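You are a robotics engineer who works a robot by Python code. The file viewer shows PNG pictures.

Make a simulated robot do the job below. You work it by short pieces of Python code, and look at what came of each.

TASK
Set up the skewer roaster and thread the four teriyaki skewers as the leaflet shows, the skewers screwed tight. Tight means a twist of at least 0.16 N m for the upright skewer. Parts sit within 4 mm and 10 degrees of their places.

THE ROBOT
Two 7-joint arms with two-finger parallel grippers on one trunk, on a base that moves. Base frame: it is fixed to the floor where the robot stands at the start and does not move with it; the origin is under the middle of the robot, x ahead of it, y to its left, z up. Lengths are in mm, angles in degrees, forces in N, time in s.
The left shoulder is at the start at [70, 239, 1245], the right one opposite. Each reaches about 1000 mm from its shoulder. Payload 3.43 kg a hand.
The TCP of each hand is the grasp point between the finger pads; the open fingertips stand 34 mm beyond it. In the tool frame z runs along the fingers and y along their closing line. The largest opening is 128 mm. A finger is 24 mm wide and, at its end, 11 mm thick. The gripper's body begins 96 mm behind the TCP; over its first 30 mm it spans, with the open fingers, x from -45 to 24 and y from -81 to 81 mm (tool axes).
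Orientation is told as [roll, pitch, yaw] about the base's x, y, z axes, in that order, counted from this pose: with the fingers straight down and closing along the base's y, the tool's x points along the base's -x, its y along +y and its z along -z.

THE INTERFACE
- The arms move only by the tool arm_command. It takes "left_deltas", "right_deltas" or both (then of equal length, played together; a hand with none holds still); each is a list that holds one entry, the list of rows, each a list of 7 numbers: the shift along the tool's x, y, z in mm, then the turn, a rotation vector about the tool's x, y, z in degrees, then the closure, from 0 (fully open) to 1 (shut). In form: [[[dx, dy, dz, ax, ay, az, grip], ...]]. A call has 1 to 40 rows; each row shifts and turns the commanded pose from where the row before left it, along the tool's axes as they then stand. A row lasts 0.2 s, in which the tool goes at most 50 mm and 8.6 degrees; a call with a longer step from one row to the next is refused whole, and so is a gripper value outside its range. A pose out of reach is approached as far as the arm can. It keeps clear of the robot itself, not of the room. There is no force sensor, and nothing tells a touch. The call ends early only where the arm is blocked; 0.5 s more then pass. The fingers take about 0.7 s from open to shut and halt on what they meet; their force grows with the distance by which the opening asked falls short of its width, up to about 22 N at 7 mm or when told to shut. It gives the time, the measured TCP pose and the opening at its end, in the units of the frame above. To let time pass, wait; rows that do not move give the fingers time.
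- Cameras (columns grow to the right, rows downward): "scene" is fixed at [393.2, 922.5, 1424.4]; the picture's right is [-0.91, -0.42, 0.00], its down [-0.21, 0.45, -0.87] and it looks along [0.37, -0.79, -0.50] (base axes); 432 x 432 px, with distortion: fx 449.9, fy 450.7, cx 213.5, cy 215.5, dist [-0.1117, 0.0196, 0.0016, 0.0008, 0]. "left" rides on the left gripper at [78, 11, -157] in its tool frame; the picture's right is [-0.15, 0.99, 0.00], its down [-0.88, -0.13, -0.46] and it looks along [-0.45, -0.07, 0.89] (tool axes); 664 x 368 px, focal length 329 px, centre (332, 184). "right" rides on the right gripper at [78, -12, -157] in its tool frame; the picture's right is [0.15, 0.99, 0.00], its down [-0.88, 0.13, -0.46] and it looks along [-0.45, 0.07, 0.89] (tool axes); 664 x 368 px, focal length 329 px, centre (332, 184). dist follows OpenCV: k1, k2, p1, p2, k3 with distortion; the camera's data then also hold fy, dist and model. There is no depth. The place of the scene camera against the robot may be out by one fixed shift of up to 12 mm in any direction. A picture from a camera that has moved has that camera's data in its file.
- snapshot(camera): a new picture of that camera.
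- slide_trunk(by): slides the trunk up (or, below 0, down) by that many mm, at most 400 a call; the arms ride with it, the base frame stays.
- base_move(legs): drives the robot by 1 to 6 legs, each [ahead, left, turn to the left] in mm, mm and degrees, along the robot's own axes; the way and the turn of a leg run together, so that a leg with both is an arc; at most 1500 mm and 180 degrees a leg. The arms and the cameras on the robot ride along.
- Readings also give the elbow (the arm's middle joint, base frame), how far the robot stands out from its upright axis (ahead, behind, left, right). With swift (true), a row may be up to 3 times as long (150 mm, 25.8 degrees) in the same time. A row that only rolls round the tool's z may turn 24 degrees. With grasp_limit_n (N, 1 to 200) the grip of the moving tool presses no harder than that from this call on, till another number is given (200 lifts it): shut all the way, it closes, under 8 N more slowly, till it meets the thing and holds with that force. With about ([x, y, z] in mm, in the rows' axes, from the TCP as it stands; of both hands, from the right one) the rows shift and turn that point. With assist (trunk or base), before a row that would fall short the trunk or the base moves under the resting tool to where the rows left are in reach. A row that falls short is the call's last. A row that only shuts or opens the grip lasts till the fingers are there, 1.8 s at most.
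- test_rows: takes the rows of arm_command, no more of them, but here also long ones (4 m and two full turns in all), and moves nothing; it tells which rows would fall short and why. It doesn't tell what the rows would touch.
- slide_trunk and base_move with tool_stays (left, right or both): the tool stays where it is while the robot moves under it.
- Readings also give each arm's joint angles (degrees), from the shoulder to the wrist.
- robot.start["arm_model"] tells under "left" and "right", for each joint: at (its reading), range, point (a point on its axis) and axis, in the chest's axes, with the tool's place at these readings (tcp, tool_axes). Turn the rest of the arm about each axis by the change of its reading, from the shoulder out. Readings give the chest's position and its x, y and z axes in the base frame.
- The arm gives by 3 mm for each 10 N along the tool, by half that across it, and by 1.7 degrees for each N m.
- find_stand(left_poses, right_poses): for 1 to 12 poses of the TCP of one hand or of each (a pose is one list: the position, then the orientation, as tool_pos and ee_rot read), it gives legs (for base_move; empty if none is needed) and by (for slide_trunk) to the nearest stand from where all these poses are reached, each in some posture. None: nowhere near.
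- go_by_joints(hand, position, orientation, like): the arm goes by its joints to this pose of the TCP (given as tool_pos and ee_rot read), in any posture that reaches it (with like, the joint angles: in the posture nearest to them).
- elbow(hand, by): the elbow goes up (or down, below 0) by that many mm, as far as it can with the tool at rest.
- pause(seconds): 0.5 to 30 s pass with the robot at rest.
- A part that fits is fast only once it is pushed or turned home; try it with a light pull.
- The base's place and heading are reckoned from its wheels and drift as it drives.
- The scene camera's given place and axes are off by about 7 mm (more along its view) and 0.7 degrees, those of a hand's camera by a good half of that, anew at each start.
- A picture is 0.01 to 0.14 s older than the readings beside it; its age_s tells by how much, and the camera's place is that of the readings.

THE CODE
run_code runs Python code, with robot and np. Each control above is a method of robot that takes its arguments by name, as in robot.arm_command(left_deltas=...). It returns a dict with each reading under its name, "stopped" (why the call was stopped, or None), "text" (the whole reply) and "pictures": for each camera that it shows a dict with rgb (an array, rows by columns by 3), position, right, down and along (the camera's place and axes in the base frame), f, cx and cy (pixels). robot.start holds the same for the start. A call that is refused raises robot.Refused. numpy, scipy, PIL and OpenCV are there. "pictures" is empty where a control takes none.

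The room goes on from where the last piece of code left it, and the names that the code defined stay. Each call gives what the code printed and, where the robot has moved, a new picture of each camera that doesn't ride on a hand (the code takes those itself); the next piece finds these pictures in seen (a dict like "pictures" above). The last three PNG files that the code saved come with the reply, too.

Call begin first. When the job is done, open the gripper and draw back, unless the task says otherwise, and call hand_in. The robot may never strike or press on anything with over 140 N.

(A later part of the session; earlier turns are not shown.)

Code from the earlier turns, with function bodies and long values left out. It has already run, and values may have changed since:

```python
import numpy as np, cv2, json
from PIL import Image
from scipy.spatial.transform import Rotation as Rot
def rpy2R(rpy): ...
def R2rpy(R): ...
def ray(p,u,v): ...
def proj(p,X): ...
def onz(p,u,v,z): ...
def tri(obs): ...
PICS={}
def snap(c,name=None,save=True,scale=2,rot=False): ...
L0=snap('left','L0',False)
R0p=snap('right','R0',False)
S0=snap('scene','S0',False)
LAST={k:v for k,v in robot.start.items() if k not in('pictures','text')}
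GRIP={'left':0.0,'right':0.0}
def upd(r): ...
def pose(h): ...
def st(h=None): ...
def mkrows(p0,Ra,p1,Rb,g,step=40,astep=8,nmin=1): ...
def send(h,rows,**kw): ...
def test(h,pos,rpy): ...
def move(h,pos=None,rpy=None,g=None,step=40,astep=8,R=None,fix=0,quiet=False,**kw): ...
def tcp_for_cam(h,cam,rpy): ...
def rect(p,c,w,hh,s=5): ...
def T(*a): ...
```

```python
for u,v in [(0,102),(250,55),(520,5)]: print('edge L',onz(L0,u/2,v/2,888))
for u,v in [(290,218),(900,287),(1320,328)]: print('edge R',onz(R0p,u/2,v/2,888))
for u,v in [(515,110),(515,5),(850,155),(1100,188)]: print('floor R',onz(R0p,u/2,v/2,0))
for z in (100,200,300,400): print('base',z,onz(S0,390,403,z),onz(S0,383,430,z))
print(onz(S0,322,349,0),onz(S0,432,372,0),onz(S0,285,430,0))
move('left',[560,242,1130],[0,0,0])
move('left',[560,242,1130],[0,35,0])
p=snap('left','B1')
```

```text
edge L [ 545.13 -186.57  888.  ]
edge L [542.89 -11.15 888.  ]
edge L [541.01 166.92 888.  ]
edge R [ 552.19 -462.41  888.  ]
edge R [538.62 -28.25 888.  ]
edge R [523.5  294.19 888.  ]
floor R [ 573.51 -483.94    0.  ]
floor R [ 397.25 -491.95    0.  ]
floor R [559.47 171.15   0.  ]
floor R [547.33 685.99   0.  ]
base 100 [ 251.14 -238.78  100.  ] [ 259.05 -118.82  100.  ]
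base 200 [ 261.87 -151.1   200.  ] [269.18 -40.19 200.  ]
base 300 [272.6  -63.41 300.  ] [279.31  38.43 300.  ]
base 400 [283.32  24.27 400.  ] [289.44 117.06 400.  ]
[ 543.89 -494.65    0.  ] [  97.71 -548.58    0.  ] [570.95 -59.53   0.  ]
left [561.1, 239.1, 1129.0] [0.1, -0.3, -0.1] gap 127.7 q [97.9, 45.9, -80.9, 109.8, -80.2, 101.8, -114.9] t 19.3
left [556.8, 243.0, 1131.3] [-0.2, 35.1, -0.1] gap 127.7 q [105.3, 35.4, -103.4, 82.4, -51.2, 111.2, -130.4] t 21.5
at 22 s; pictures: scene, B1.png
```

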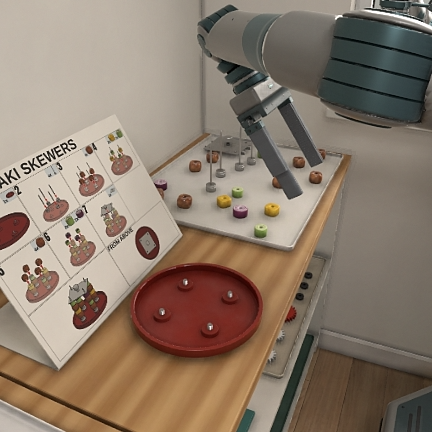

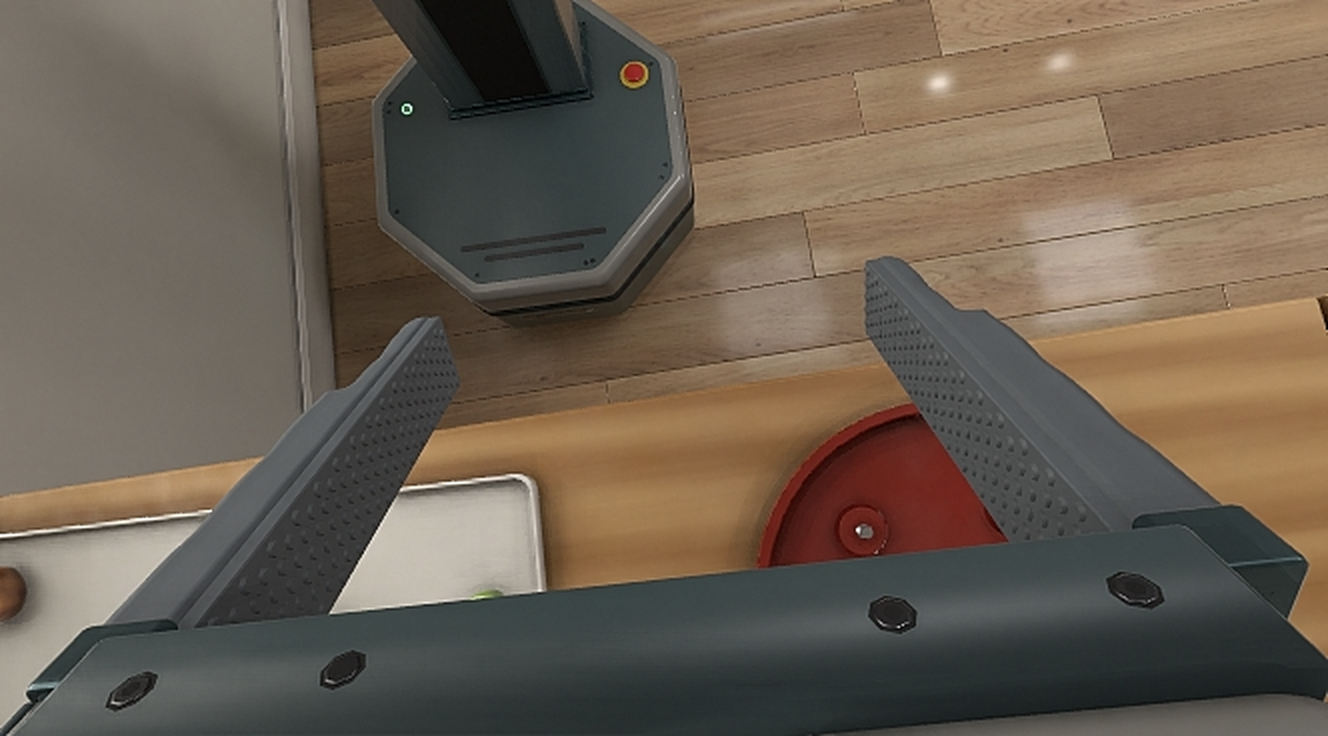

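```python
B1=PICS['B1']
for u,v in [(335,385),(312,5)]: print('baseboard',onz(B1,u/2,v/2,0))
for u,v in [(512,324),(620,315),(693,235)]: print('base bottom',onz(B1,u/2,v/2,30))
for z in (300,350,400):
  print([onz(B1,u/2,v/2,z).round() for u,v in [(487,316),(618,298),(692,200),(379,225),(373,100)]])
def ony(p,u,v,y):
    o,d=ray(p,u,v); return o+d*(y-o[1])/d[1]
S=snap('scene','S1',scale=3)
for y in (-500,-550,-600):
  print(y,[ony(PICS['T1'] if 0 else S0,u,v,y).round() for u,v in [(203,130),(203,10),(328,108),(345,100),(365,95)]])
p=snap('right','R1')
```

```text
baseboard [ 339.3  -525.89    0.  ]
baseboard [-542.72 -535.38    0.  ]
base bottom [ 269.48 -128.82   30.  ]
base bottom [281.78  91.73  30.  ]
base bottom [139.42 256.83  30.  ]
[array([317., -87., 300.]), array([318., 126., 300.]), array([176., 262., 300.]), array([ 138., -256.,  300.]), array([ -86., -253.,  300.])]
[array([330., -70., 350.]), array([331., 133., 350.]), array([196., 262., 350.]), array([ 160., -231.,  350.]), array([ -53., -228.,  350.])]
[array([343., -53., 400.]), array([344., 139., 400.]), array([216., 262., 400.]), array([ 182., -205.,  400.]), array([ -19., -203.,  400.])]
-500 [array([1096., -500.,  877.]), array([1091., -500., 1293.]), array([ 651., -500., 1017.]), array([ 600., -500., 1050.]), array([ 542., -500., 1073.])]
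-550 [array([1121., -550.,  858.]), array([1116., -550., 1288.]), array([ 660., -550., 1003.]), array([ 608., -550., 1037.]), array([ 547., -550., 1061.])]
-600 [array([1145., -600.,  839.]), array([1141., -600., 1283.]), array([ 669., -600.,  989.]), array([ 615., -600., 1024.]), array([ 553., -600., 1049.])]
at 22 s; pictures: S1.png, R1.png
```

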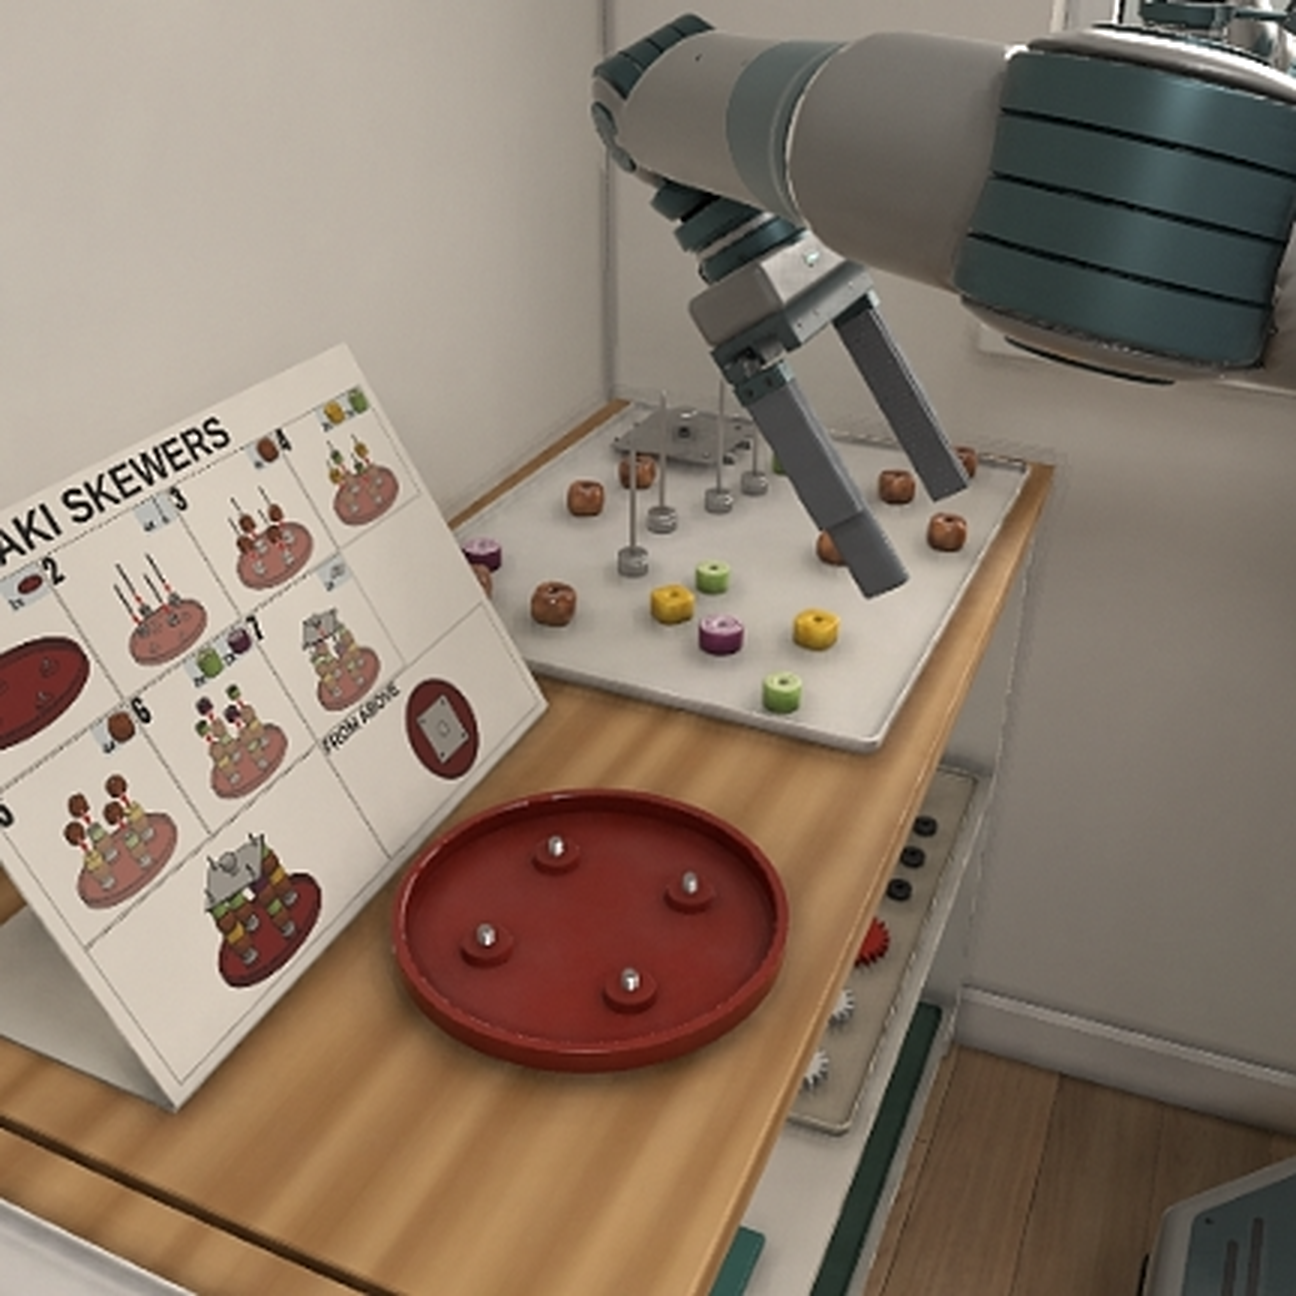

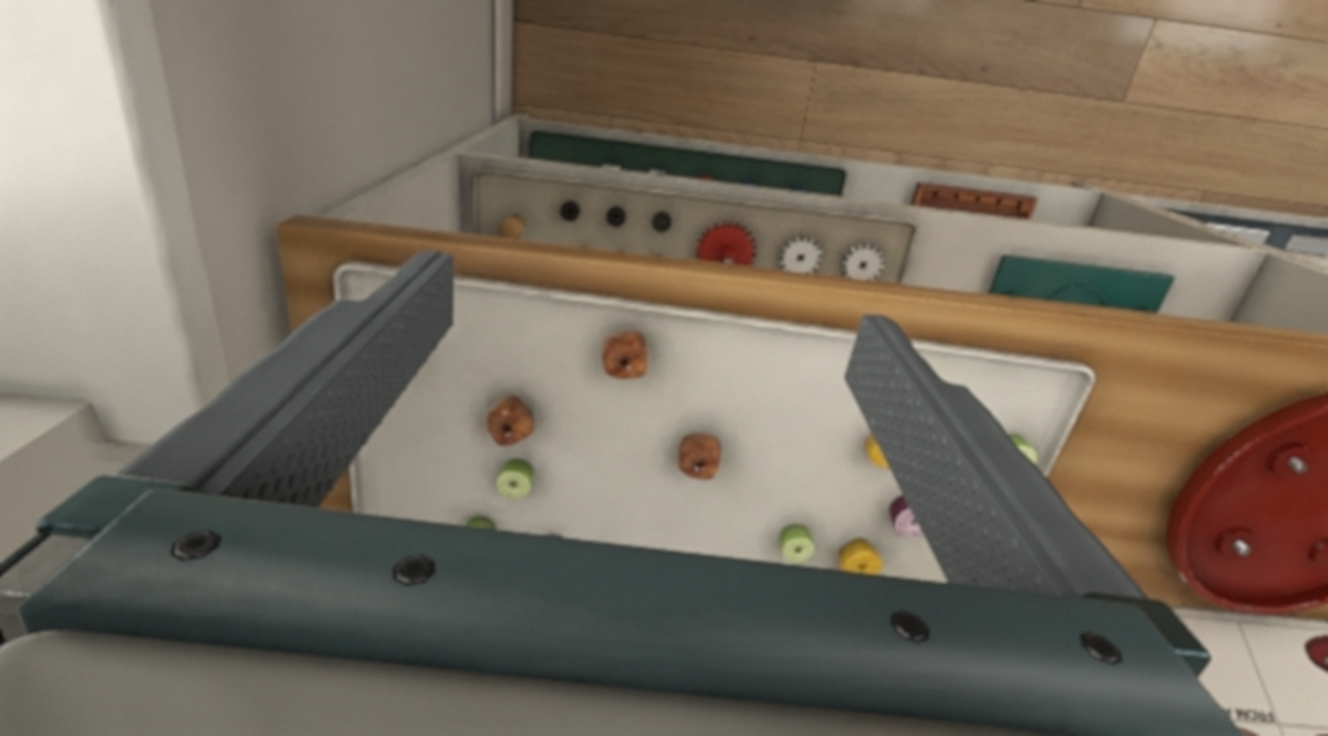

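```python
move('left',[520,330,1130],[0,0,0])
move('left',[450,420,1130],[0,0,0])
r=upd(robot.base_move(legs=[[0,250,0]])); print(r['text'])
```

```text
left [518.8, 331.6, 1129.9] [0.2, 0.2, 0.2] gap 127.7 q [117.2, 58.5, -105.5, 115.3, -74.2, 91.4, -124.9] t 23.6
left [449.1, 418.4, 1129.0] [-0.2, 0.1, -0.1] gap 127.7 q [121.3, 74.5, -105.7, 122.3, -75.2, 97.7, -132.3] t 25.0
time: 27.2
left_tool_pos: [448.6, 666.7, 1128.1]
left_ee_rot: [-0.3, 0.1, -0.1]
left_finger_gap: 127.7
left_joint angles: [121.3, 74.5, -105.7, 122.3, -75.2, 97.8, -132.2]
left_elbow: [197.9, 889.6, 1313.5]
right_tool_pos: [477.9, 36.0, 1185.9]
right_ee_rot: [-0.2, 0.1, 0.0]
right_finger_gap: 128.0
right_joint angles: [91.7, 42.2, -60.6, 120.9, -72.1, 115.2, -97.0]
right_elbow: [408.9, -259.8, 1270.6]
trunk travel left (down, up): [-725.0, 215.0]
robot x, y, heading: [-1.7, 247.4, 0.1]
stands out: [523.0, 299.0, 723.0, 586.0]
chest position: [3.8, 246.5, 1245.5]
chest axes: [[1.0, 0.0001, -0.0034], [-0.0001, 1.0, -0.0017], [0.0034, 0.0017, 1.0]]
at 27 s; pictures: scene
```

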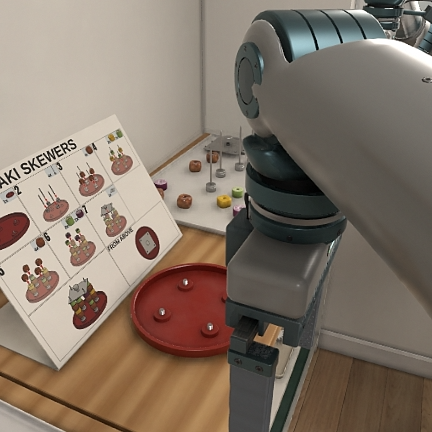

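```python
move('left',[520,640,1130],[0,-45,0])
r=upd(robot.elbow(hand='left',by=-200)); print(r['text'])
p=snap('left','P1')
```

```text
left [521.5, 636.3, 1133.0] [0.1, -45.1, 0.0] gap 127.7 q [113.5, 83.1, -103.2, 141.9, -120.1, 71.6, -115.9] t 29.6
time: 33.4
left_tool_pos: [522.0, 636.5, 1131.8]
left_ee_rot: [-0.3, -45.1, 0.0]
left_finger_gap: 127.7
left_joint angles: [32.9, 58.5, -2.4, 141.8, -121.7, 104.3, -135.2]
left_elbow: [217.7, 851.4, 1072.3]
right_tool_pos: [477.7, 34.5, 1184.2]
right_ee_rot: [-0.1, 0.1, 0.0]
right_finger_gap: 128.0
right_joint angles: [92.2, 42.5, -61.3, 120.9, -72.0, 114.6, -97.3]
right_elbow: [402.5, -262.0, 1271.8]
trunk travel left (down, up): [-725.0, 215.0]
robot x, y, heading: [-1.7, 247.3, 0.1]
stands out: [555.0, 299.0, 692.0, 589.0]
chest position: [4.3, 245.9, 1244.2]
chest axes: [[1.0, -0.0001, -0.0035], [0.0001, 1.0, -0.0005], [0.0035, 0.0005, 1.0]]
at 33 s; pictures: scene, P1.png
```

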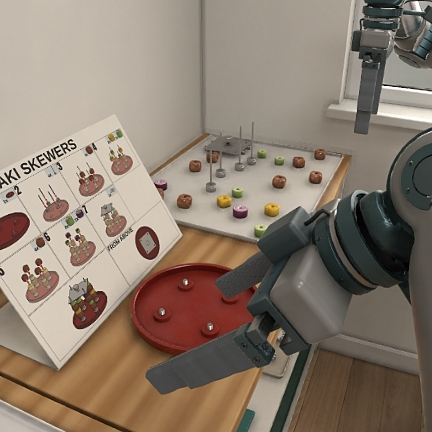

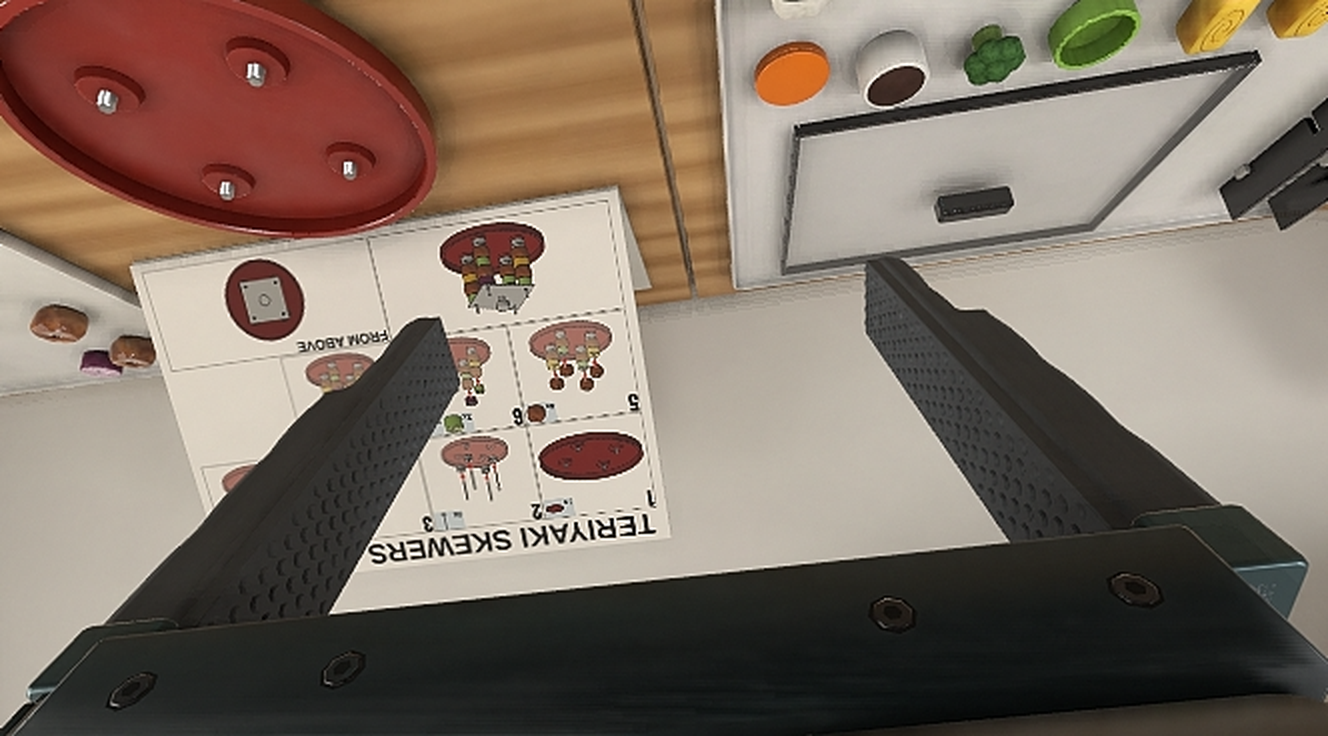

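```python
r=upd(robot.base_move(legs=[[200,0,0]])); print(r['text'])
p=snap('right','R2')
```

```text
time: 35.0
left_tool_pos: [729.3, 631.5, 1130.5]
left_ee_rot: [0.0, -44.9, -0.4]
left_finger_gap: 127.7
left_joint angles: [33.0, 58.6, -2.2, 142.2, -121.5, 104.6, -134.8]
left_elbow: [429.2, 850.9, 1073.4]
right_tool_pos: [680.6, 29.1, 1183.7]
right_ee_rot: [-0.1, 0.4, -0.4]
right_finger_gap: 128.0
right_joint angles: [92.4, 42.6, -61.2, 121.3, -71.7, 114.6, -96.9]
right_elbow: [603.3, -266.8, 1272.9]
trunk travel left (down, up): [-725.0, 215.0]
robot x, y, heading: [202.4, 243.3, -0.2]
stands out: [557.0, 299.0, 693.0, 589.0]
chest position: [211.4, 246.5, 1244.8]
chest axes: [[0.9999, -0.0073, -0.0073], [0.0073, 1.0, -0.0006], [0.0073, 0.0006, 1.0]]
at 35 s; pictures: scene, R2.png
```

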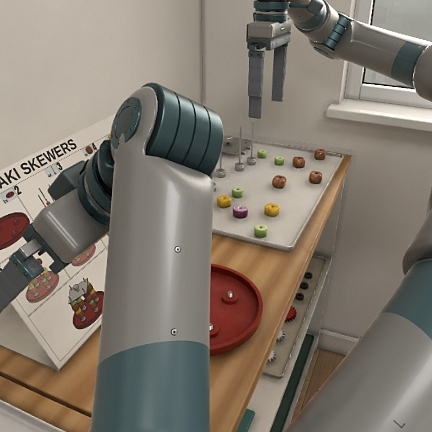

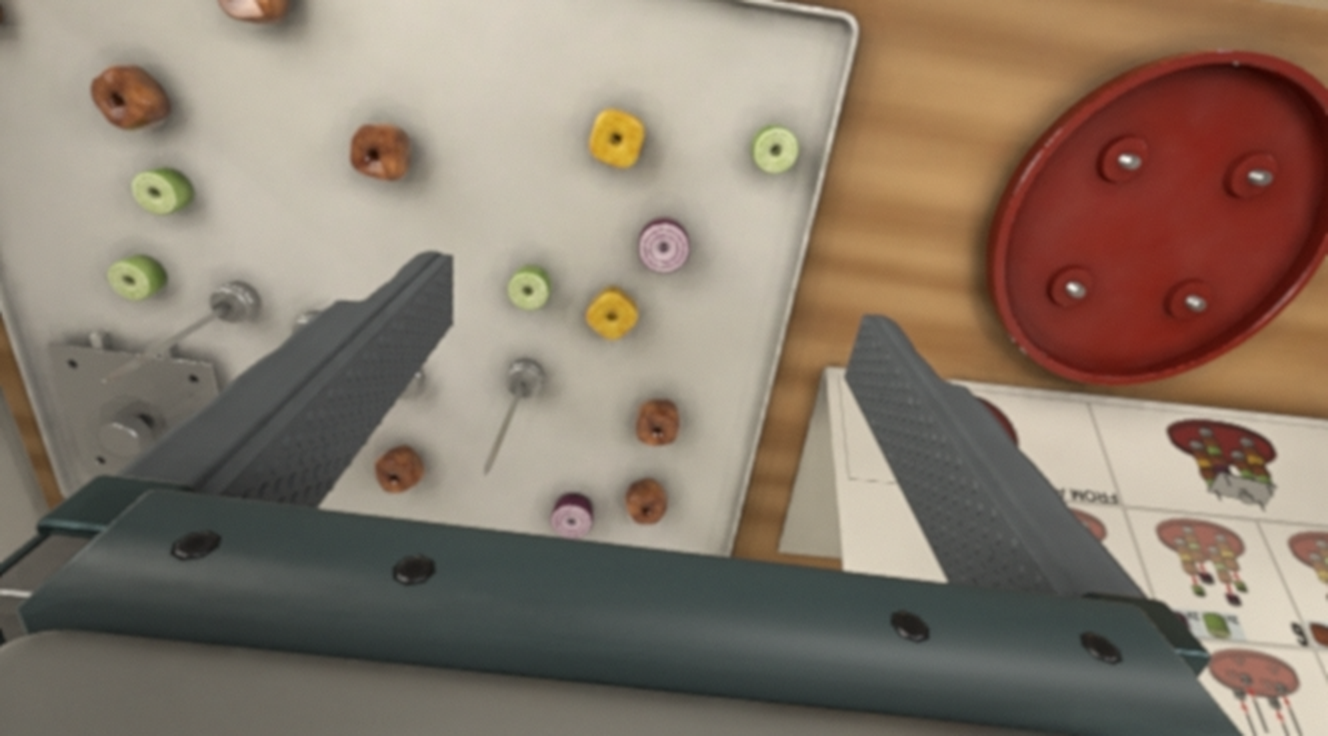

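```python
def look(h,pos,rpy,name,save=False,**kw):
    move(h,pos,rpy,quiet=True,**kw)
    upd(robot.pause(seconds=0.5))
    p=snap(h,name,save=save)
    print(name,LAST[h+'_tool_pos'],LAST[h+'_ee_rot'],LAST[h+'_joint angles'],'elb',LAST[h+'_elbow'])
    return p
look('right',[720,30,1060],[0,0,0],'c0',True)
look('right',[710,40,1000],[0,0,0],'c1')
look('right',[700,50,1000],[0,0,50],'c2')
look('right',[700,40,1000],[0,0,-45],'c3')
look('right',[700,40,1000],[0,0,-90],'c4',True)
look('right',[690,40,1000],[0,0,-135],'c5')
look('right',[680,40,1000],[0,0,-180],'c6',True)
```

```text
c0 [717.6, 28.7, 1060.0] [-0.1, 0.1, 0.0] [89.3, 46.0, -80.1, 120.2, -86.0, 98.3, -106.0] elb [590.1, -283.8, 1247.4]
c1 [709.4, 40.6, 1000.0] [0.1, -0.5, 0.0] [83.6, 45.2, -82.6, 122.3, -92.9, 94.5, -103.8] elb [594.7, -278.5, 1209.8]
c2 [700.6, 51.5, 1002.4] [0.3, -0.1, 50.0] [83.4, 44.1, -82.5, 123.5, -92.5, 94.8, -151.5] elb [597.5, -271.5, 1210.5]
c3 [699.0, 39.1, 999.4] [-0.1, 0.0, -45.1] [81.9, 45.4, -80.8, 123.8, -93.0, 96.2, -57.5] elb [590.7, -281.1, 1205.4]
c4 [700.3, 39.9, 1000.7] [0.0, -0.2, -89.8] [81.8, 45.3, -80.4, 123.7, -92.9, 96.5, -12.9] elb [591.5, -278.9, 1201.5]
c5 [690.3, 41.7, 999.3] [0.2, -0.2, -135.1] [81.1, 45.5, -79.9, 125.3, -93.0, 96.8, 33.7] elb [588.4, -279.4, 1198.9]
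c6 [680.6, 37.9, 1001.8] [-0.1, -0.1, -180.0] [79.7, 46.3, -78.6, 127.2, -93.4, 97.3, 79.5] elb [582.5, -286.2, 1196.7]
at 52 s; pictures: scene, c0.png, c4.png, c6.png
```

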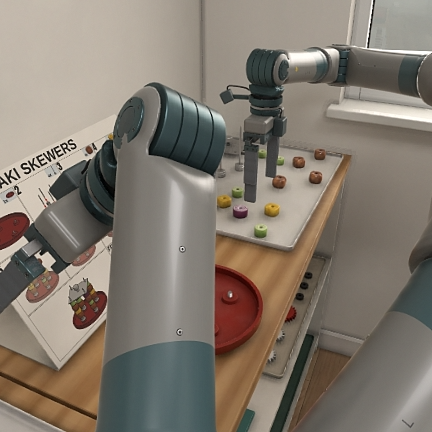

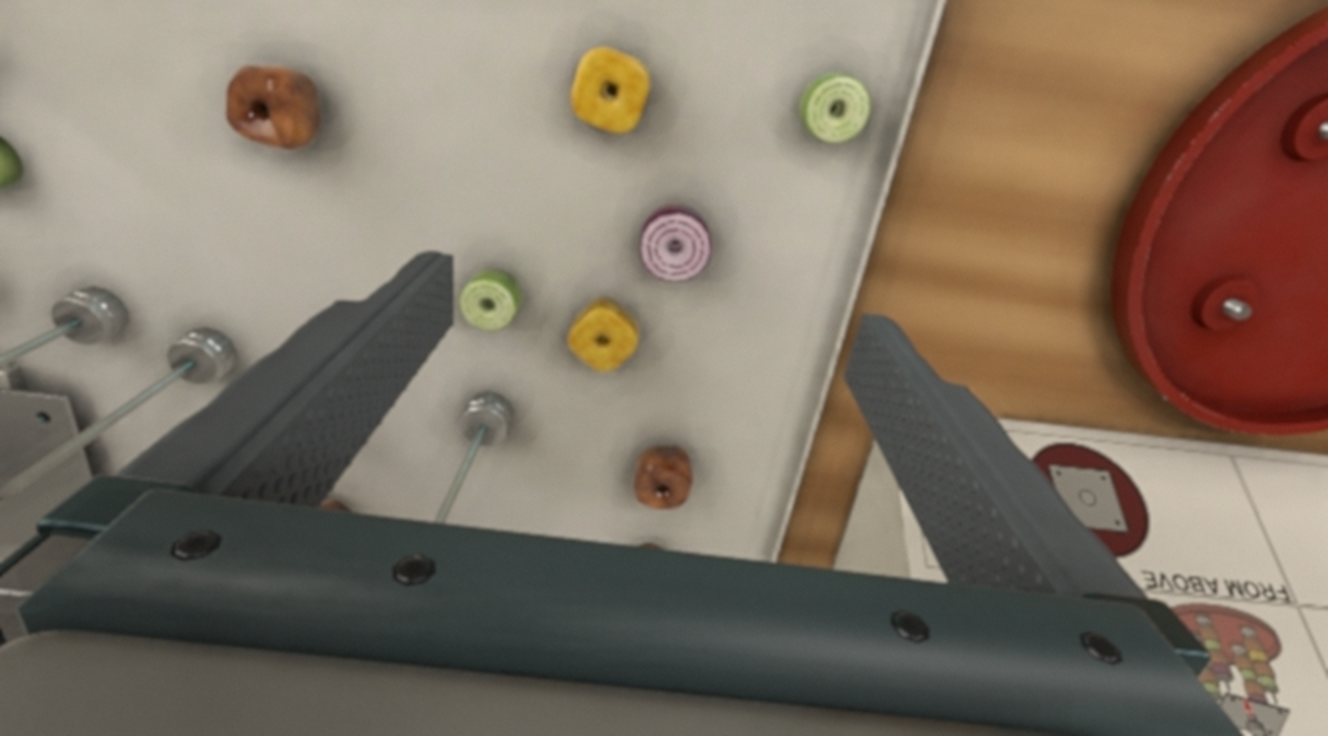

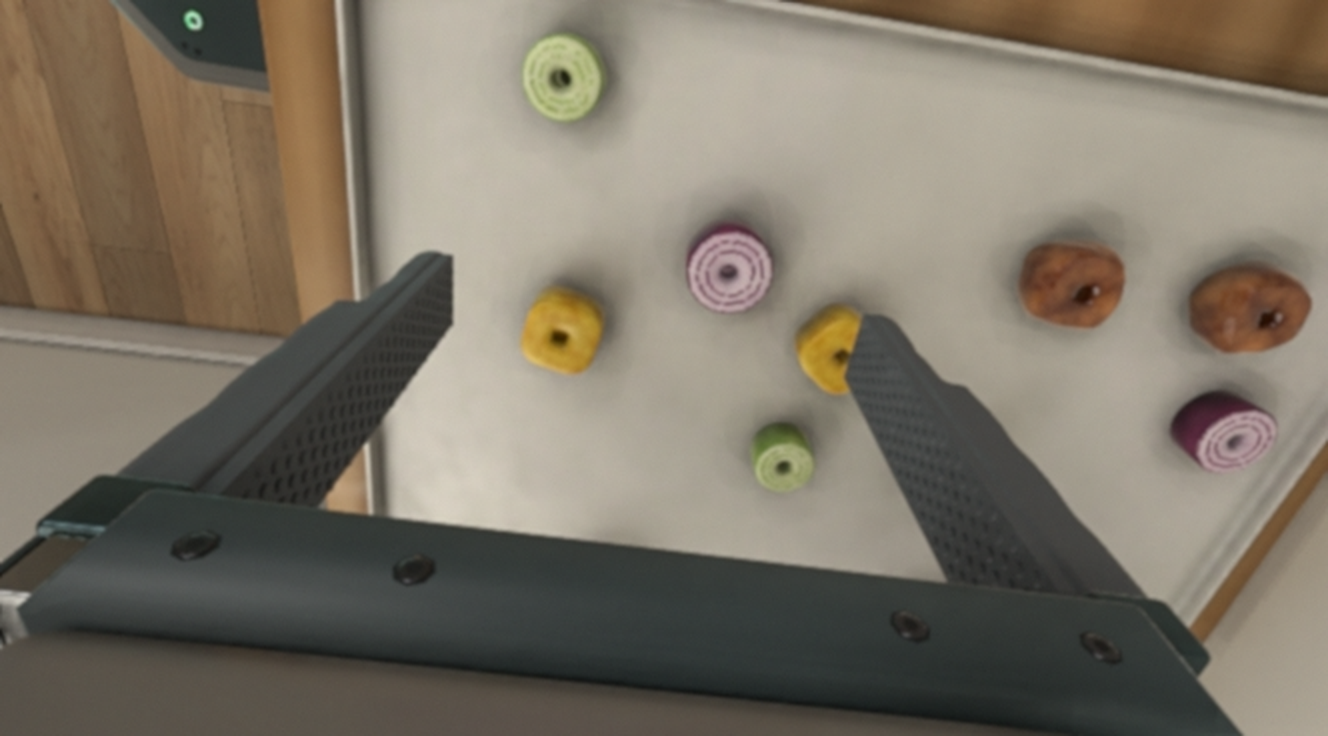

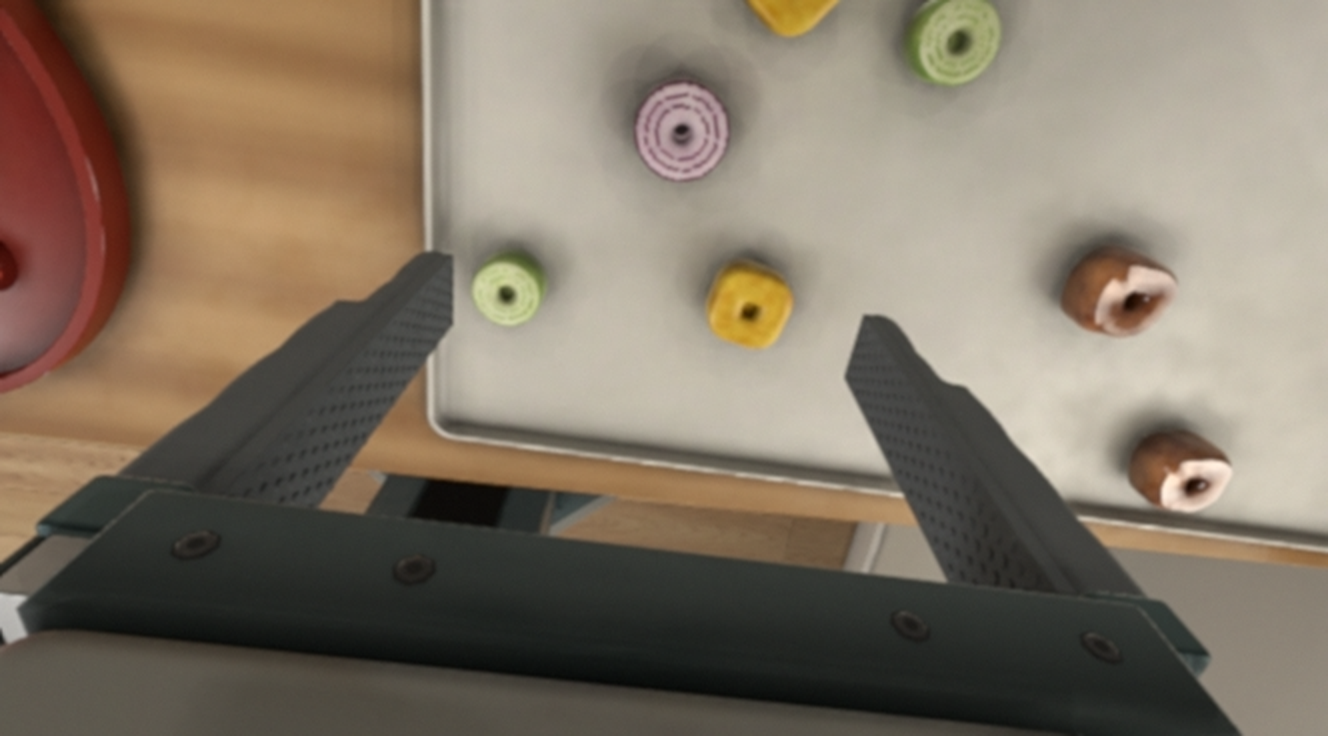

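```python
look('right',[700,60,1000],[20,0,-180],'c7')
look('right',[700,20,1000],[-20,0,-135],'c8')
look('right',[700,20,1000],[0,-25,-90],'c9')
look('right',[700,20,1000],[20,0,-45],'c10')
look('right',[700,20,1000],[0,-25,0],'c11')
look('right',[700,40,1000],[-20,0,0],'c12')
look('right',[720,40,1000],[0,12,0],'c13')
for n in ['c%d'%i for i in range(14)]:
    p=PICS[n];R=rpy2R(p['rpy'])
    print(n,R.T@(p['position']-p['tcp']),(R.T@p['along']).round(4).tolist(),(R.T@p['right']).round(4).tolist())
```

```text
c7 [699.8, 61.7, 998.8] [20.0, 0.4, -179.9] [92.6, 31.4, -96.8, 120.3, -91.8, 104.1, 88.3] elb [651.5, -190.7, 1254.4]
c8 [699.9, 17.2, 999.5] [-20.5, 0.2, -135.4] [85.6, 52.3, -86.6, 112.7, -73.0, 85.3, 14.6] elb [555.6, -317.9, 1220.7]
c9 [700.2, 22.7, 1000.0] [-0.2, -25.1, -89.5] [100.3, 32.6, -107.2, 120.9, -90.1, 100.6, -3.8] elb [644.5, -202.2, 1297.3]
c10 [698.6, 19.1, 997.9] [20.1, -0.3, -45.1] [96.3, 59.5, -101.0, 134.0, -102.3, 66.6, -58.4] elb [514.9, -349.5, 1258.8]
c11 [700.2, 20.0, 1002.9] [0.0, -25.1, 0.0] [100.8, 50.8, -108.1, 141.4, -119.1, 79.4, -85.7] elb [561.5, -311.8, 1286.1]
c12 [700.2, 39.6, 999.4] [-20.2, 0.1, 0.2] [104.0, 32.0, -110.4, 121.1, -87.9, 93.1, -94.0] elb [640.4, -200.7, 1318.2]
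c13 [720.9, 39.8, 1000.5] [0.1, 12.1, -0.3] [98.2, 41.3, -103.3, 110.3, -75.8, 85.0, -113.5] elb [610.8, -257.7, 1285.1]
c0 [  78.57  -11.87 -155.74] [-0.4525, 0.0696, 0.8891] [0.1472, 0.9891, -0.0024]
c1 [  76.82  -11.12 -158.2 ] [-0.4497, 0.0672, 0.8907] [0.1474, 0.9891, -0.0003]
c2 [  77.76  -12.45 -155.4 ] [-0.4504, 0.0643, 0.8905] [0.1467, 0.9891, 0.0028]
c3 [  77.77   -9.46 -157.18] [-0.4518, 0.0649, 0.8897] [0.1446, 0.9895, 0.0013]
c4 [  76.69  -10.63 -156.07] [-0.4508, 0.0651, 0.8903] [0.1453, 0.9893, 0.0012]
c5 [  77.36  -10.34 -156.31] [-0.4512, 0.0662, 0.8899] [0.1483, 0.9889, 0.0016]
c6 [  77.83  -11.77 -155.52] [-0.4519, 0.067, 0.8896] [0.1473, 0.9891, 0.0004]
c7 [  78.51  -10.99 -156.24] [-0.4538, 0.0666, 0.8886] [0.1457, 0.9893, 0.0003]
c8 [  78.68  -11.65 -155.39] [-0.4519, 0.0685, 0.8894] [0.1458, 0.9893, -0.0021]
c9 [  77.58   -9.15 -156.57] [-0.4507, 0.0668, 0.8902] [0.145, 0.9894, -0.0007]
c10 [  76.06   -9.32 -158.88] [-0.4491, 0.0647, 0.8912] [0.1478, 0.989, 0.0027]
c11 [  77.34  -11.9  -156.92] [-0.4509, 0.0696, 0.8898] [0.1504, 0.9886, -0.0011]
c12 [  77.61  -11.47 -156.21] [-0.4512, 0.0655, 0.89] [0.1462, 0.9892, 0.0014]
c13 [  77.04  -12.35 -156.45] [-0.4501, 0.0668, 0.8906] [0.1467, 0.9892, 0.0]
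at 69 s; pictures: scene
```

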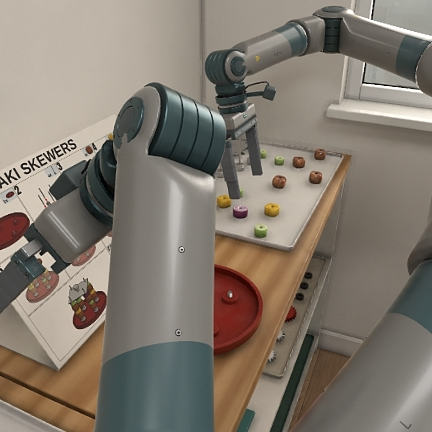

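```python
from scipy.optimize import least_squares
def rectz(p,c,half,s=4,img=None):
    n=int(2*half*s)+1
    a,b=np.meshgrid(np.arange(n)/s-half,np.arange(n)/s-half)
    X=np.stack([c[0]-b,c[1]-a,np.full_like(a,c[2])],-1)   # up = +x, left = +y
    uv=proj(p,X.reshape(-1,3)).reshape(n,n,2).astype(np.float32)
    return cv2.remap(p['rgb'] if img is None else img,uv[...,0],uv[...,1],cv2.INTER_CUBIC,borderValue=(0,0,0))
guess={'leek2':(836,108),'pine1':(610,90),'onion2':(675,246),'leek1':(487,303),'pine2':(602,340)}
G={k:onz(PICS['c0'],u/2,v/2,911) for k,(u,v) in guess.items()}
print(G)
names=['c%d'%i for i in range(14)]
rows=[np.hstack([rectz(PICS[n],G[k],24,2) for n in names]) for k in G]
Image.fromarray(np.vstack(rows)).save('m.png')
```

```text
{'leek2': array([657.64,  95.48, 911.  ]), 'pine1': array([664.88,  -2.17, 911.  ]), 'onion2': array([728.5 ,  35.97, 911.  ]), 'leek1': array([770.84, -51.73, 911.  ]), 'pine2': array([782.55,   6.77, 911.  ])}
at 69 s; pictures: m.png
```

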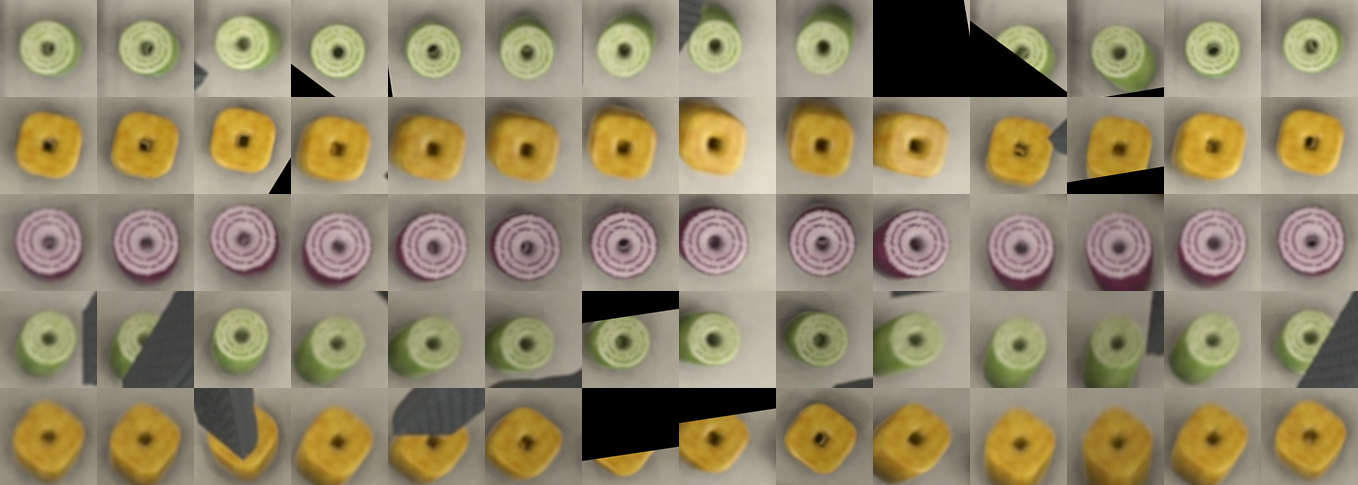

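```python
from scipy import ndimage as ndi
def subpix(m):
    i,j=np.unravel_index(np.argmax(m),m.shape)
    di=dj=0
    if 0<i<m.shape[0]-1: di=0.5*(m[i-1,j]-m[i+1,j])/(m[i-1,j]-2*m[i,j]+m[i+1,j])
    if 0<j<m.shape[1]-1: dj=0.5*(m[i,j-1]-m[i,j+1])/(m[i,j-1]-2*m[i,j]+m[i,j+1])
    return i+di,j+dj,m[i,j]
def findhole(p,c,search=6,r0=3.4,s=5,rin=1.8,rout=6.0):
    half=search+rout
    im=rectz(p,c,half,s).astype(np.float32); g=im.mean(2)
    n=int(2*rout*s)+1; a,b=np.meshgrid(np.arange(n)/s-rout,np.arange(n)/s-rout); r=np.hypot(a,b)
    t=(1/(1+np.exp(-(r-r0)/0.6))).astype(np.float32); mask=((r>rin)&(r<=rout)).astype(np.float32)
    m=cv2.matchTemplate(g,t,cv2.TM_CCOEFF_NORMED,mask=mask); m=np.nan_to_num(m,nan=-1,posinf=-1,neginf=-1)
    i,j,sc=subpix(m)
    return np.array([c[0]-(i/s-search),c[1]-(j/s-search),c[2]]),sc
bad={('leek2','c9'),('leek2','c10'),('leek1','c1'),('leek1','c13'),('pine2','c2'),('pine2','c4'),('pine2','c6')}
OBS=[]
for k in G:
    for n in names:
        if (k,n) in bad: continue
        X,sc=findhole(PICS[n],G[k]); OBS.append((k,n,proj(PICS[n],X),sc))
print([(k,n,round(float(s),2)) for k,n,u,s in OBS if s<0.9])
def camR(p): return np.stack([p['right'],p['down'],p['along']],1)
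RCT={};
def nominal(h,ns):
    Rs=[rpy2R(PICS[n]['rpy']).T@camR(PICS[n]) for n in ns]
    ts=[rpy2R(PICS[n]['rpy']).T@(PICS[n]['position']-PICS[n]['tcp']) for n in ns]
    return Rot.from_matrix(Rs).mean().as_matrix(),np.mean(ts,0)
Rn,tn=nominal('right',names);print(Rn.round(4).tolist(),tn)
def ba(OBS,G,src,Rn,tn,fitf=False):
    keys=list(G)
    def cam(n,x):
        p=PICS[n]
        if src=='cam': Rc=Rot.from_matrix(camR(p)).as_matrix();o=p['position']
        else: Rt=rpy2R(p['rpy']);Rc=Rt@Rn;o=p['tcp']+Rt@tn
        return o+Rc@x[3:6],Rc@Rot.from_rotvec(x[:3],degrees=True).as_matrix()
    def res(x):
        out=[]
        for k,n,uv,sc in OBS:
            o,Rc=cam(n,x);X=x[7+3*keys.index(k):][:3];q=Rc.T@(X-o);f=328.8*(1+x[6]*fitf)
            out+=list(np.array([332+f*q[0]/q[2],184+f*q[1]/q[2]])-uv)
        return np.r_[out,x[3:6]/10,x[6]]
    x0=np.r_[np.zeros(7),np.concatenate([G[k] for k in keys])]
    s=least_squares(res,x0,loss='soft_l1',f_scale=0.5)
    e=res(s.x)[:-4].reshape(-1,2)
    print(src,'rms',np.sqrt((e**2).mean()),'x',s.x[:7].round(3).tolist());print(s.x[7:].reshape(-1,3))
    return s.x,e
x1,e1=ba(OBS,G,'cam',Rn,tn);x2,e2=ba(OBS,G,'tcp',Rn,tn);x3,e3=ba(OBS,G,'cam',Rn,tn,True)
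for n in names: print(n,np.mean([e for e,o in zip(e1,OBS) if o[1]==n],0),np.mean([e for e,o in zip(e2,OBS) if o[1]==n],0))
```

```text
[('pine1', 'c1', 0.89), ('pine1', 'c9', 0.89), ('leek1', 'c7', 0.86), ('pine2', 'c8', 0.89), ('pine2', 'c13', 0.88)]
[[0.1467, -0.8803, -0.4512], [0.9892, 0.1308, 0.0666], [0.0004, -0.456, 0.89]] [  77.54  -11.03 -156.51]
cam rms 0.6768738043121922 x [-0.148, -0.279, -0.183, 3.552, -1.428, -5.94, 0.0]
[[654.99  99.65 902.73]
 [662.66  -3.14 903.42]
 [729.12  37.03 903.37]
 [773.86 -54.27 903.99]
 [785.03   6.99 903.83]]
tcp rms 0.5486091744936419 x [0.037, -0.165, -0.683, 3.365, -0.508, -9.298, 0.0]
[[653.23 100.44 901.41]
 [661.75  -3.84 901.97]
 [729.15  37.26 901.14]
 [775.87 -55.67 901.28]
 [786.54   6.93 901.03]]
cam rms 0.677755467307398 x [-0.151, -0.277, -0.177, 3.539, -1.439, -5.543, -0.002]
[[655.01  99.65 902.77]
 [662.67  -3.13 903.46]
 [729.12  37.02 903.39]
 [773.86 -54.27 904.01]
 [785.01   6.99 903.86]]
c0 [-0.76  0.56] [-0.22  0.13]
c1 [-0.35 -0.14] [0.16 0.26]
c2 [1.4  0.05] [ 0.05 -1.34]
c3 [-0.35  0.17] [ 0.81 -0.01]
c4 [-0.3  -0.51] [-0.78 -0.14]
c5 [ 0.53 -0.38] [0.42 0.16]
c6 [ 0.16 -0.65] [-0.76 -0.1 ]
c7 [ 0.43 -0.13] [0.02 0.01]
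c8 [-0.58  0.63] [-0.53 -0.02]
c9 [-2.26 -0.07] [0.4  0.17]
c10 [-0.4  -0.34] [0.02 1.16]
c11 [0.15 0.1 ] [ 0.2  -0.19]
c12 [1.09 0.41] [ 0.54 -0.16]
c13 [0.19 0.14] [-1.04 -0.17]
at 69 s; pictures: none, as the robot has not moved
```

```python
CMD={h:pose(h) for h in ('left','right')}
LOG=[]
def apply_rows(h,rows):
    p,R=CMD[h]
    for r in rows:
        p=p+R@np.array(r[:3]);R=R@Rot.from_rotvec(r[3:6],degrees=True).as_matrix()
    CMD[h]=(p,R)
def err(h):
    p,R=pose(h);pc,Rc=CMD[h]
    return p-pc,Rot.from_matrix(R@Rc.T).as_rotvec(degrees=True)
def send(h,rows,**kw):
    r=None
    for i in range(0,len(rows),40):
        r=upd(robot.arm_command(**{h+'_deltas':[rows[i:i+40]]},**kw))
        apply_rows(h,rows[i:i+40])
        LOG.append((h,CMD[h],pose(h),LAST['time'],r.get('stopped')))
        if r.get('stopped') or 'short' in r['text']:
            print('!!!',r['text']); CMD[h]=pose(h); raise RuntimeError('stopped/short')
    return r
def st(h=None):
    for hh in ([h] if h else ['left','right']):
        e=err(hh)
        print(hh,'cmd',CMD[hh][0].round(1),R2rpy(CMD[hh][1]).round(1),'err',e[0].round(1),e[1].round(1),'gap',LAST[hh+'_finger_gap'],'q',LAST[hh+'_joint angles'],'elb',LAST[hh+'_elbow'],'t',LAST['time'])
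def move(h,pos=None,rpy=None,g=None,step=40,astep=8,R=None,quiet=False,**kw):
    if g is not None: GRIP[h]=g
    p0,Ra=CMD[h]
    p1=p0 if pos is None else np.array(pos,float)
    Rb=R if R is not None else (Ra if rpy is None else rpy2R(rpy))
    r=send(h,mkrows(p0,Ra,p1,Rb,GRIP[h],step,astep),**kw)
    if not quiet: st(h)
    return r
def look(h,pos,rpy,name,save=False,quiet=False,**kw):
    move(h,pos,rpy,quiet=True,**kw)
    e0=err(h)
    upd(robot.pause(seconds=0.5))
    p=snap(h,name,save=save);p['cmd']=CMD[h]
    if not quiet: print(name,CMD[h][0].round(1),'err0',e0[0].round(1),'err',err(h)[0].round(1),err(h)[1].round(2),'q7',LAST[h+'_joint angles'][6],'elb',LAST[h+'_elbow'])
    return p
V=[([720,40,985],[0,0,0]),([720,40,1060],[0,0,0]),([720,40,1150],[0,0,0]),([720,-20,1060],[0,0,0]),([720,100,1060],[0,0,0]),([760,40,1060],[0,0,0]),([650,40,1000],[0,0,0]),([720,40,985],[0,0,0]),
 ([700,40,1000],[0,0,60]),([700,40,1000],[0,0,-60]),([700,20,1000],[0,0,-120]),([690,20,1000],[0,0,-180]),([690,20,1000],[0,0,-240]),([690,20,1060],[0,-25,-180]),([700,20,1000],[0,-30,-110]),([700,30,1000],[0,-30,0]),([700,30,1000],[25,0,0]),([720,40,985],[0,0,0])]
for i,(a,b) in enumerate(V): look('right',a,b,f'd{i}')
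```

```text
d0 [720.  40. 985.] err0 [ 0.6  0.5 -1.7] err [ 0.1  1.5 -1.7] [-0.   0.1  0.1] q7 -105.2 elb [599.3, -269.0, 1286.7]
d1 [ 720.   40. 1060.] err0 [-0.5 -0.7 -1.3] err [-0.7 -0.5 -1.1] [-0.   0.1  0.1] q7 -106.5 elb [588.7, -273.6, 1321.4]
d2 [ 720.   40. 1150.] err0 [ 0.8 -2.   0. ] err [ 0.9 -2.1  0.1] [-0.   0.1  0.1] q7 -109.3 elb [577.0, -268.4, 1370.2]
d3 [ 720.  -20. 1060.] err0 [ 0.2  2.  -0.7] err [ 0.4  0.4 -0.3] [-0.   0.1  0.1] q7 -114.0 elb [551.1, -314.2, 1313.1]
d4 [ 720.  100. 1060.] err0 [ 1.4  1.4 -2.6] err [ 1.6  1.6 -2.6] [-0.   0.1  0.1] q7 -100.5 elb [625.4, -224.4, 1328.2]
d5 [ 760.   40. 1060.] err0 [ 3.   3.2 -3.9] err [ 2.9  2.9 -3.9] [-0.   0.1  0.1] q7 -111.9 elb [602.6, -257.9, 1323.2]
d6 [ 650.   40. 1000.] err0 [-0.8 -1.1  0.1] err [-0.8 -1.   0.2] [-0.   0.1  0.1] q7 -95.6 elb [582.1, -287.9, 1295.2]
d7 [720.  40. 985.] err0 [-0.5  2.  -1.7] err [-0.8  2.7 -2.1] [ 0.  -0.   0.1] q7 -104.8 elb [599.3, -267.9, 1280.7]
d8 [ 700.   40. 1000.] err0 [ 0.6  0.5 -1.6] err [ 0.9  0.5 -1.6] [-0.12  0.19  0.2 ] q7 -162.9 elb [594.7, -276.9, 1294.5]
d9 [ 700.   40. 1000.] err0 [ 0.3  0.5 -1.5] err [ 0.4  0.5 -1.6] [-0.05  0.09 -0.  ] q7 -42.8 elb [592.4, -275.8, 1294.5]
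d10 [ 700.   20. 1000.] err0 [-0.4  0.3  1. ] err [-0.4  0.3  0.9] [0.05 0.09 0.  ] q7 14.8 elb [578.1, -293.0, 1301.9]
d11 [ 690.   20. 1000.] err0 [-0.1  0.3 -1.3] err [-0.1  0.3 -1.4] [0.  0.3 0. ] q7 76.1 elb [575.1, -293.5, 1302.2]
d12 [ 690.   20. 1000.] err0 [ 0.6  0.2 -0.9] err [ 0.6  0.3 -0.8] [0.12 0.19 0.1 ] q7 135.9 elb [575.5, -290.6, 1305.7]
d13 [ 690.   20. 1060.] err0 [2.5 0.2 1.4] err [2.3 0.6 1.4] [0.18 0.2  0.12] q7 62.5 elb [604.5, -261.5, 1300.8]
d14 [ 700.   20. 1000.] err0 [ 1.8  0.1 -1.5] err [ 1.3  2.  -1.2] [0.03 0.08 0.25] q7 10.0 elb [655.7, -176.3, 1323.5]
d15 [ 700.   30. 1000.] err0 [-0.9  0.9  0.5] err [-0.9  0.8  0.6] [ 0.09 -0.2   0.05] q7 -72.4 elb [579.7, -279.8, 1344.7]
d16 [ 700.   30. 1000.] err0 [-1.   1.   0.1] err [-0.8  0.8  0.3] [ 0.1 -0.3  0.3] q7 -124.5 elb [517.1, -341.9, 1314.6]
d17 [720.  40. 985.] err0 [ 1.   0.2 -0.9] err [ 1.2  0.4 -0.9] [ 0.2 -0.1  0.2] q7 -106.1 elb [601.9, -243.8, 1367.0]
at 111 s; pictures: scene
```

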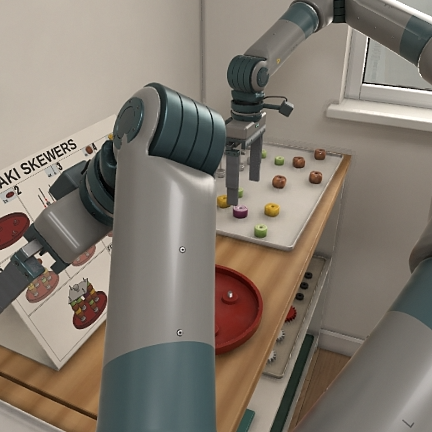

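```python
G2={k:x1[7+3*i:10+3*i] for i,k in enumerate(G)}
dn=[f'd{i}' for i in range(18)]
OBS2=[]
for k in G:
    for n in dn:
        p=PICS[n];uv=proj(p,G[k])
        if not(15<uv[0]<650 and 15<uv[1]<260): continue
        X,sc=findhole(p,G[k])
        im=rectz(p,X,8,2).astype(float); sat=(im.max(2)-im.min(2))
        if sc>0.85 and (sat<12).mean()<0.03: OBS2.append((k,n,proj(p,X),sc))
print(len(OBS2))
def getpose(p,src):
    if src=='cam':
        Rc=Rot.from_matrix(camR(p)).as_matrix(); Rt=Rc@Rn.T; return p['position']-Rt@tn,Rt
    if src=='tcp': return p['tcp'],rpy2R(p['rpy'])
    if src=='cmd': return p['cmd']
    ps=[getpose(p,s) for s in src]
    return np.mean([a for a,b in ps],0),Rot.from_matrix([b for a,b in ps]).mean().as_matrix()
def ba(OBS,G,src,Rn,tn,pr=True):
    keys=list(G); P={n:getpose(PICS[n],src) for n in set(o[1] for o in OBS)}
    def res(x):
        out=[];Rm=Rn@Rot.from_rotvec(x[:3],degrees=True).as_matrix();tm=tn+Rn@x[3:6]
        for k,n,uv,sc in OBS:
            t,Rt=P[n];X=x[6+3*keys.index(k):][:3];q=(Rt@Rm).T@(X-t-Rt@tm)
            out+=list(np.array([332+328.8*q[0]/q[2],184+328.8*q[1]/q[2]])-uv)
        return np.r_[out,x[3:6]/10]
    x0=np.r_[np.zeros(6),np.concatenate([G[k] for k in keys])]
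    s=least_squares(res,x0,loss='soft_l1',f_scale=0.5)
    e=res(s.x)[:-3].reshape(-1,2)
    print(src,'rms',np.sqrt((e**2).mean()).round(3),'x',s.x[:6].round(3).tolist(),s.x[6:9],s.x[12:15])
    return s.x,e
E={}
for src in ['cam','tcp','cmd',('cam','tcp'),('cam','tcp','cmd')]:
    E[src]=ba(OBS2,G2,src,Rn,tn)
for n in dn: print(n,[np.mean([e for e,o in zip(E[s][1],OBS2) if o[1]==n],0) for s in ['cam','tcp','cmd']])
```

```text
72
cam rms 0.782 x [-0.338, -0.275, -0.127, 3.831, -3.202, -7.2] [655.07 100.67 900.25] [729.7   37.07 900.94]
tcp rms 0.492 x [0.149, 0.348, -0.413, 0.572, 0.002, -6.815] [653.88 100.   902.78] [728.66  37.63 902.95]
cmd rms 1.007 x [0.336, -0.588, -0.343, 4.862, 1.067, -5.257] [654.91  99.12 904.51] [728.12  36.49 905.5 ]
('cam', 'tcp') rms 0.407 x [-0.083, -0.078, -0.161, 2.631, -1.482, -7.099] [654.69 100.42 901.56] [729.2   37.29 901.95]
('cam', 'tcp', 'cmd') rms 0.356 x [0.075, -0.253, -0.222, 3.424, -0.49, -6.19] [654.86  99.88 902.75] [728.83  36.95 903.38]
d0 [array([0.84, 1.57]), array([-0.4,  0.2]), array([-0.02, -0.43])]
d1 [array([-0.25,  0.06]), array([0.45, 0.46]), array([-0.07, -1.09])]
d2 [array([0.41, 0.61]), array([-0.  , -0.13]), array([-0.81, -0.11])]
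d3 [array([-0.36, -0.24]), array([-0.44, -0.17]), array([ 0.62, -0.62])]
d4 [array([-0.78, -0.95]), array([0.  , 0.23]), array([1.61, 1.7 ])]
d5 [array([-0.93,  0.13]), array([ 0.19, -0.47]), array([2.88, 0.89])]
d6 [array([ 0.87, -0.16]), array([0.76, 0.25]), array([-0.69, -0.07])]
d7 [array([-0.82, -0.26]), array([ 0.1 , -0.39]), array([ 2.22, -1.89])]
d8 [array([-0.27,  0.9 ]), array([-0.18,  0.02]), array([-0.84, -0.56])]
d9 [array([-1.1 ,  0.66]), array([ 0.18, -0.21]), array([-0.04,  0.22])]
d10 [array([0.42, 0.93]), array([-0.35,  0.15]), array([-1.  ,  1.46])]
d11 [array([ 0.24, -0.84]), array([-0.64,  0.09]), array([-0.41,  1.36])]
d12 [array([-0.05,  0.05]), array([-0.2 , -0.25]), array([-0.12, -0.36])]
d13 [array([ 0.29, -0.53]), array([0.35, 0.18]), array([0.02, 0.  ])]
d14 [array([-0.37, -1.23]), array([0.74, 1.07]), array([ 1.22, -0.46])]
d15 [array([1.46, 0.4 ]), array([-0.33, -0.19]), array([-0.63,  0.59])]
d16 [array([ 0.99, -1.16]), array([-0.75,  0.07]), array([0.26, 0.32])]
d17 [array([-0.27, -0.35]), array([ 1.17, -0.54]), array([0.15, 0.75])]
at 111 s; pictures: none, as the robot has not moved
```

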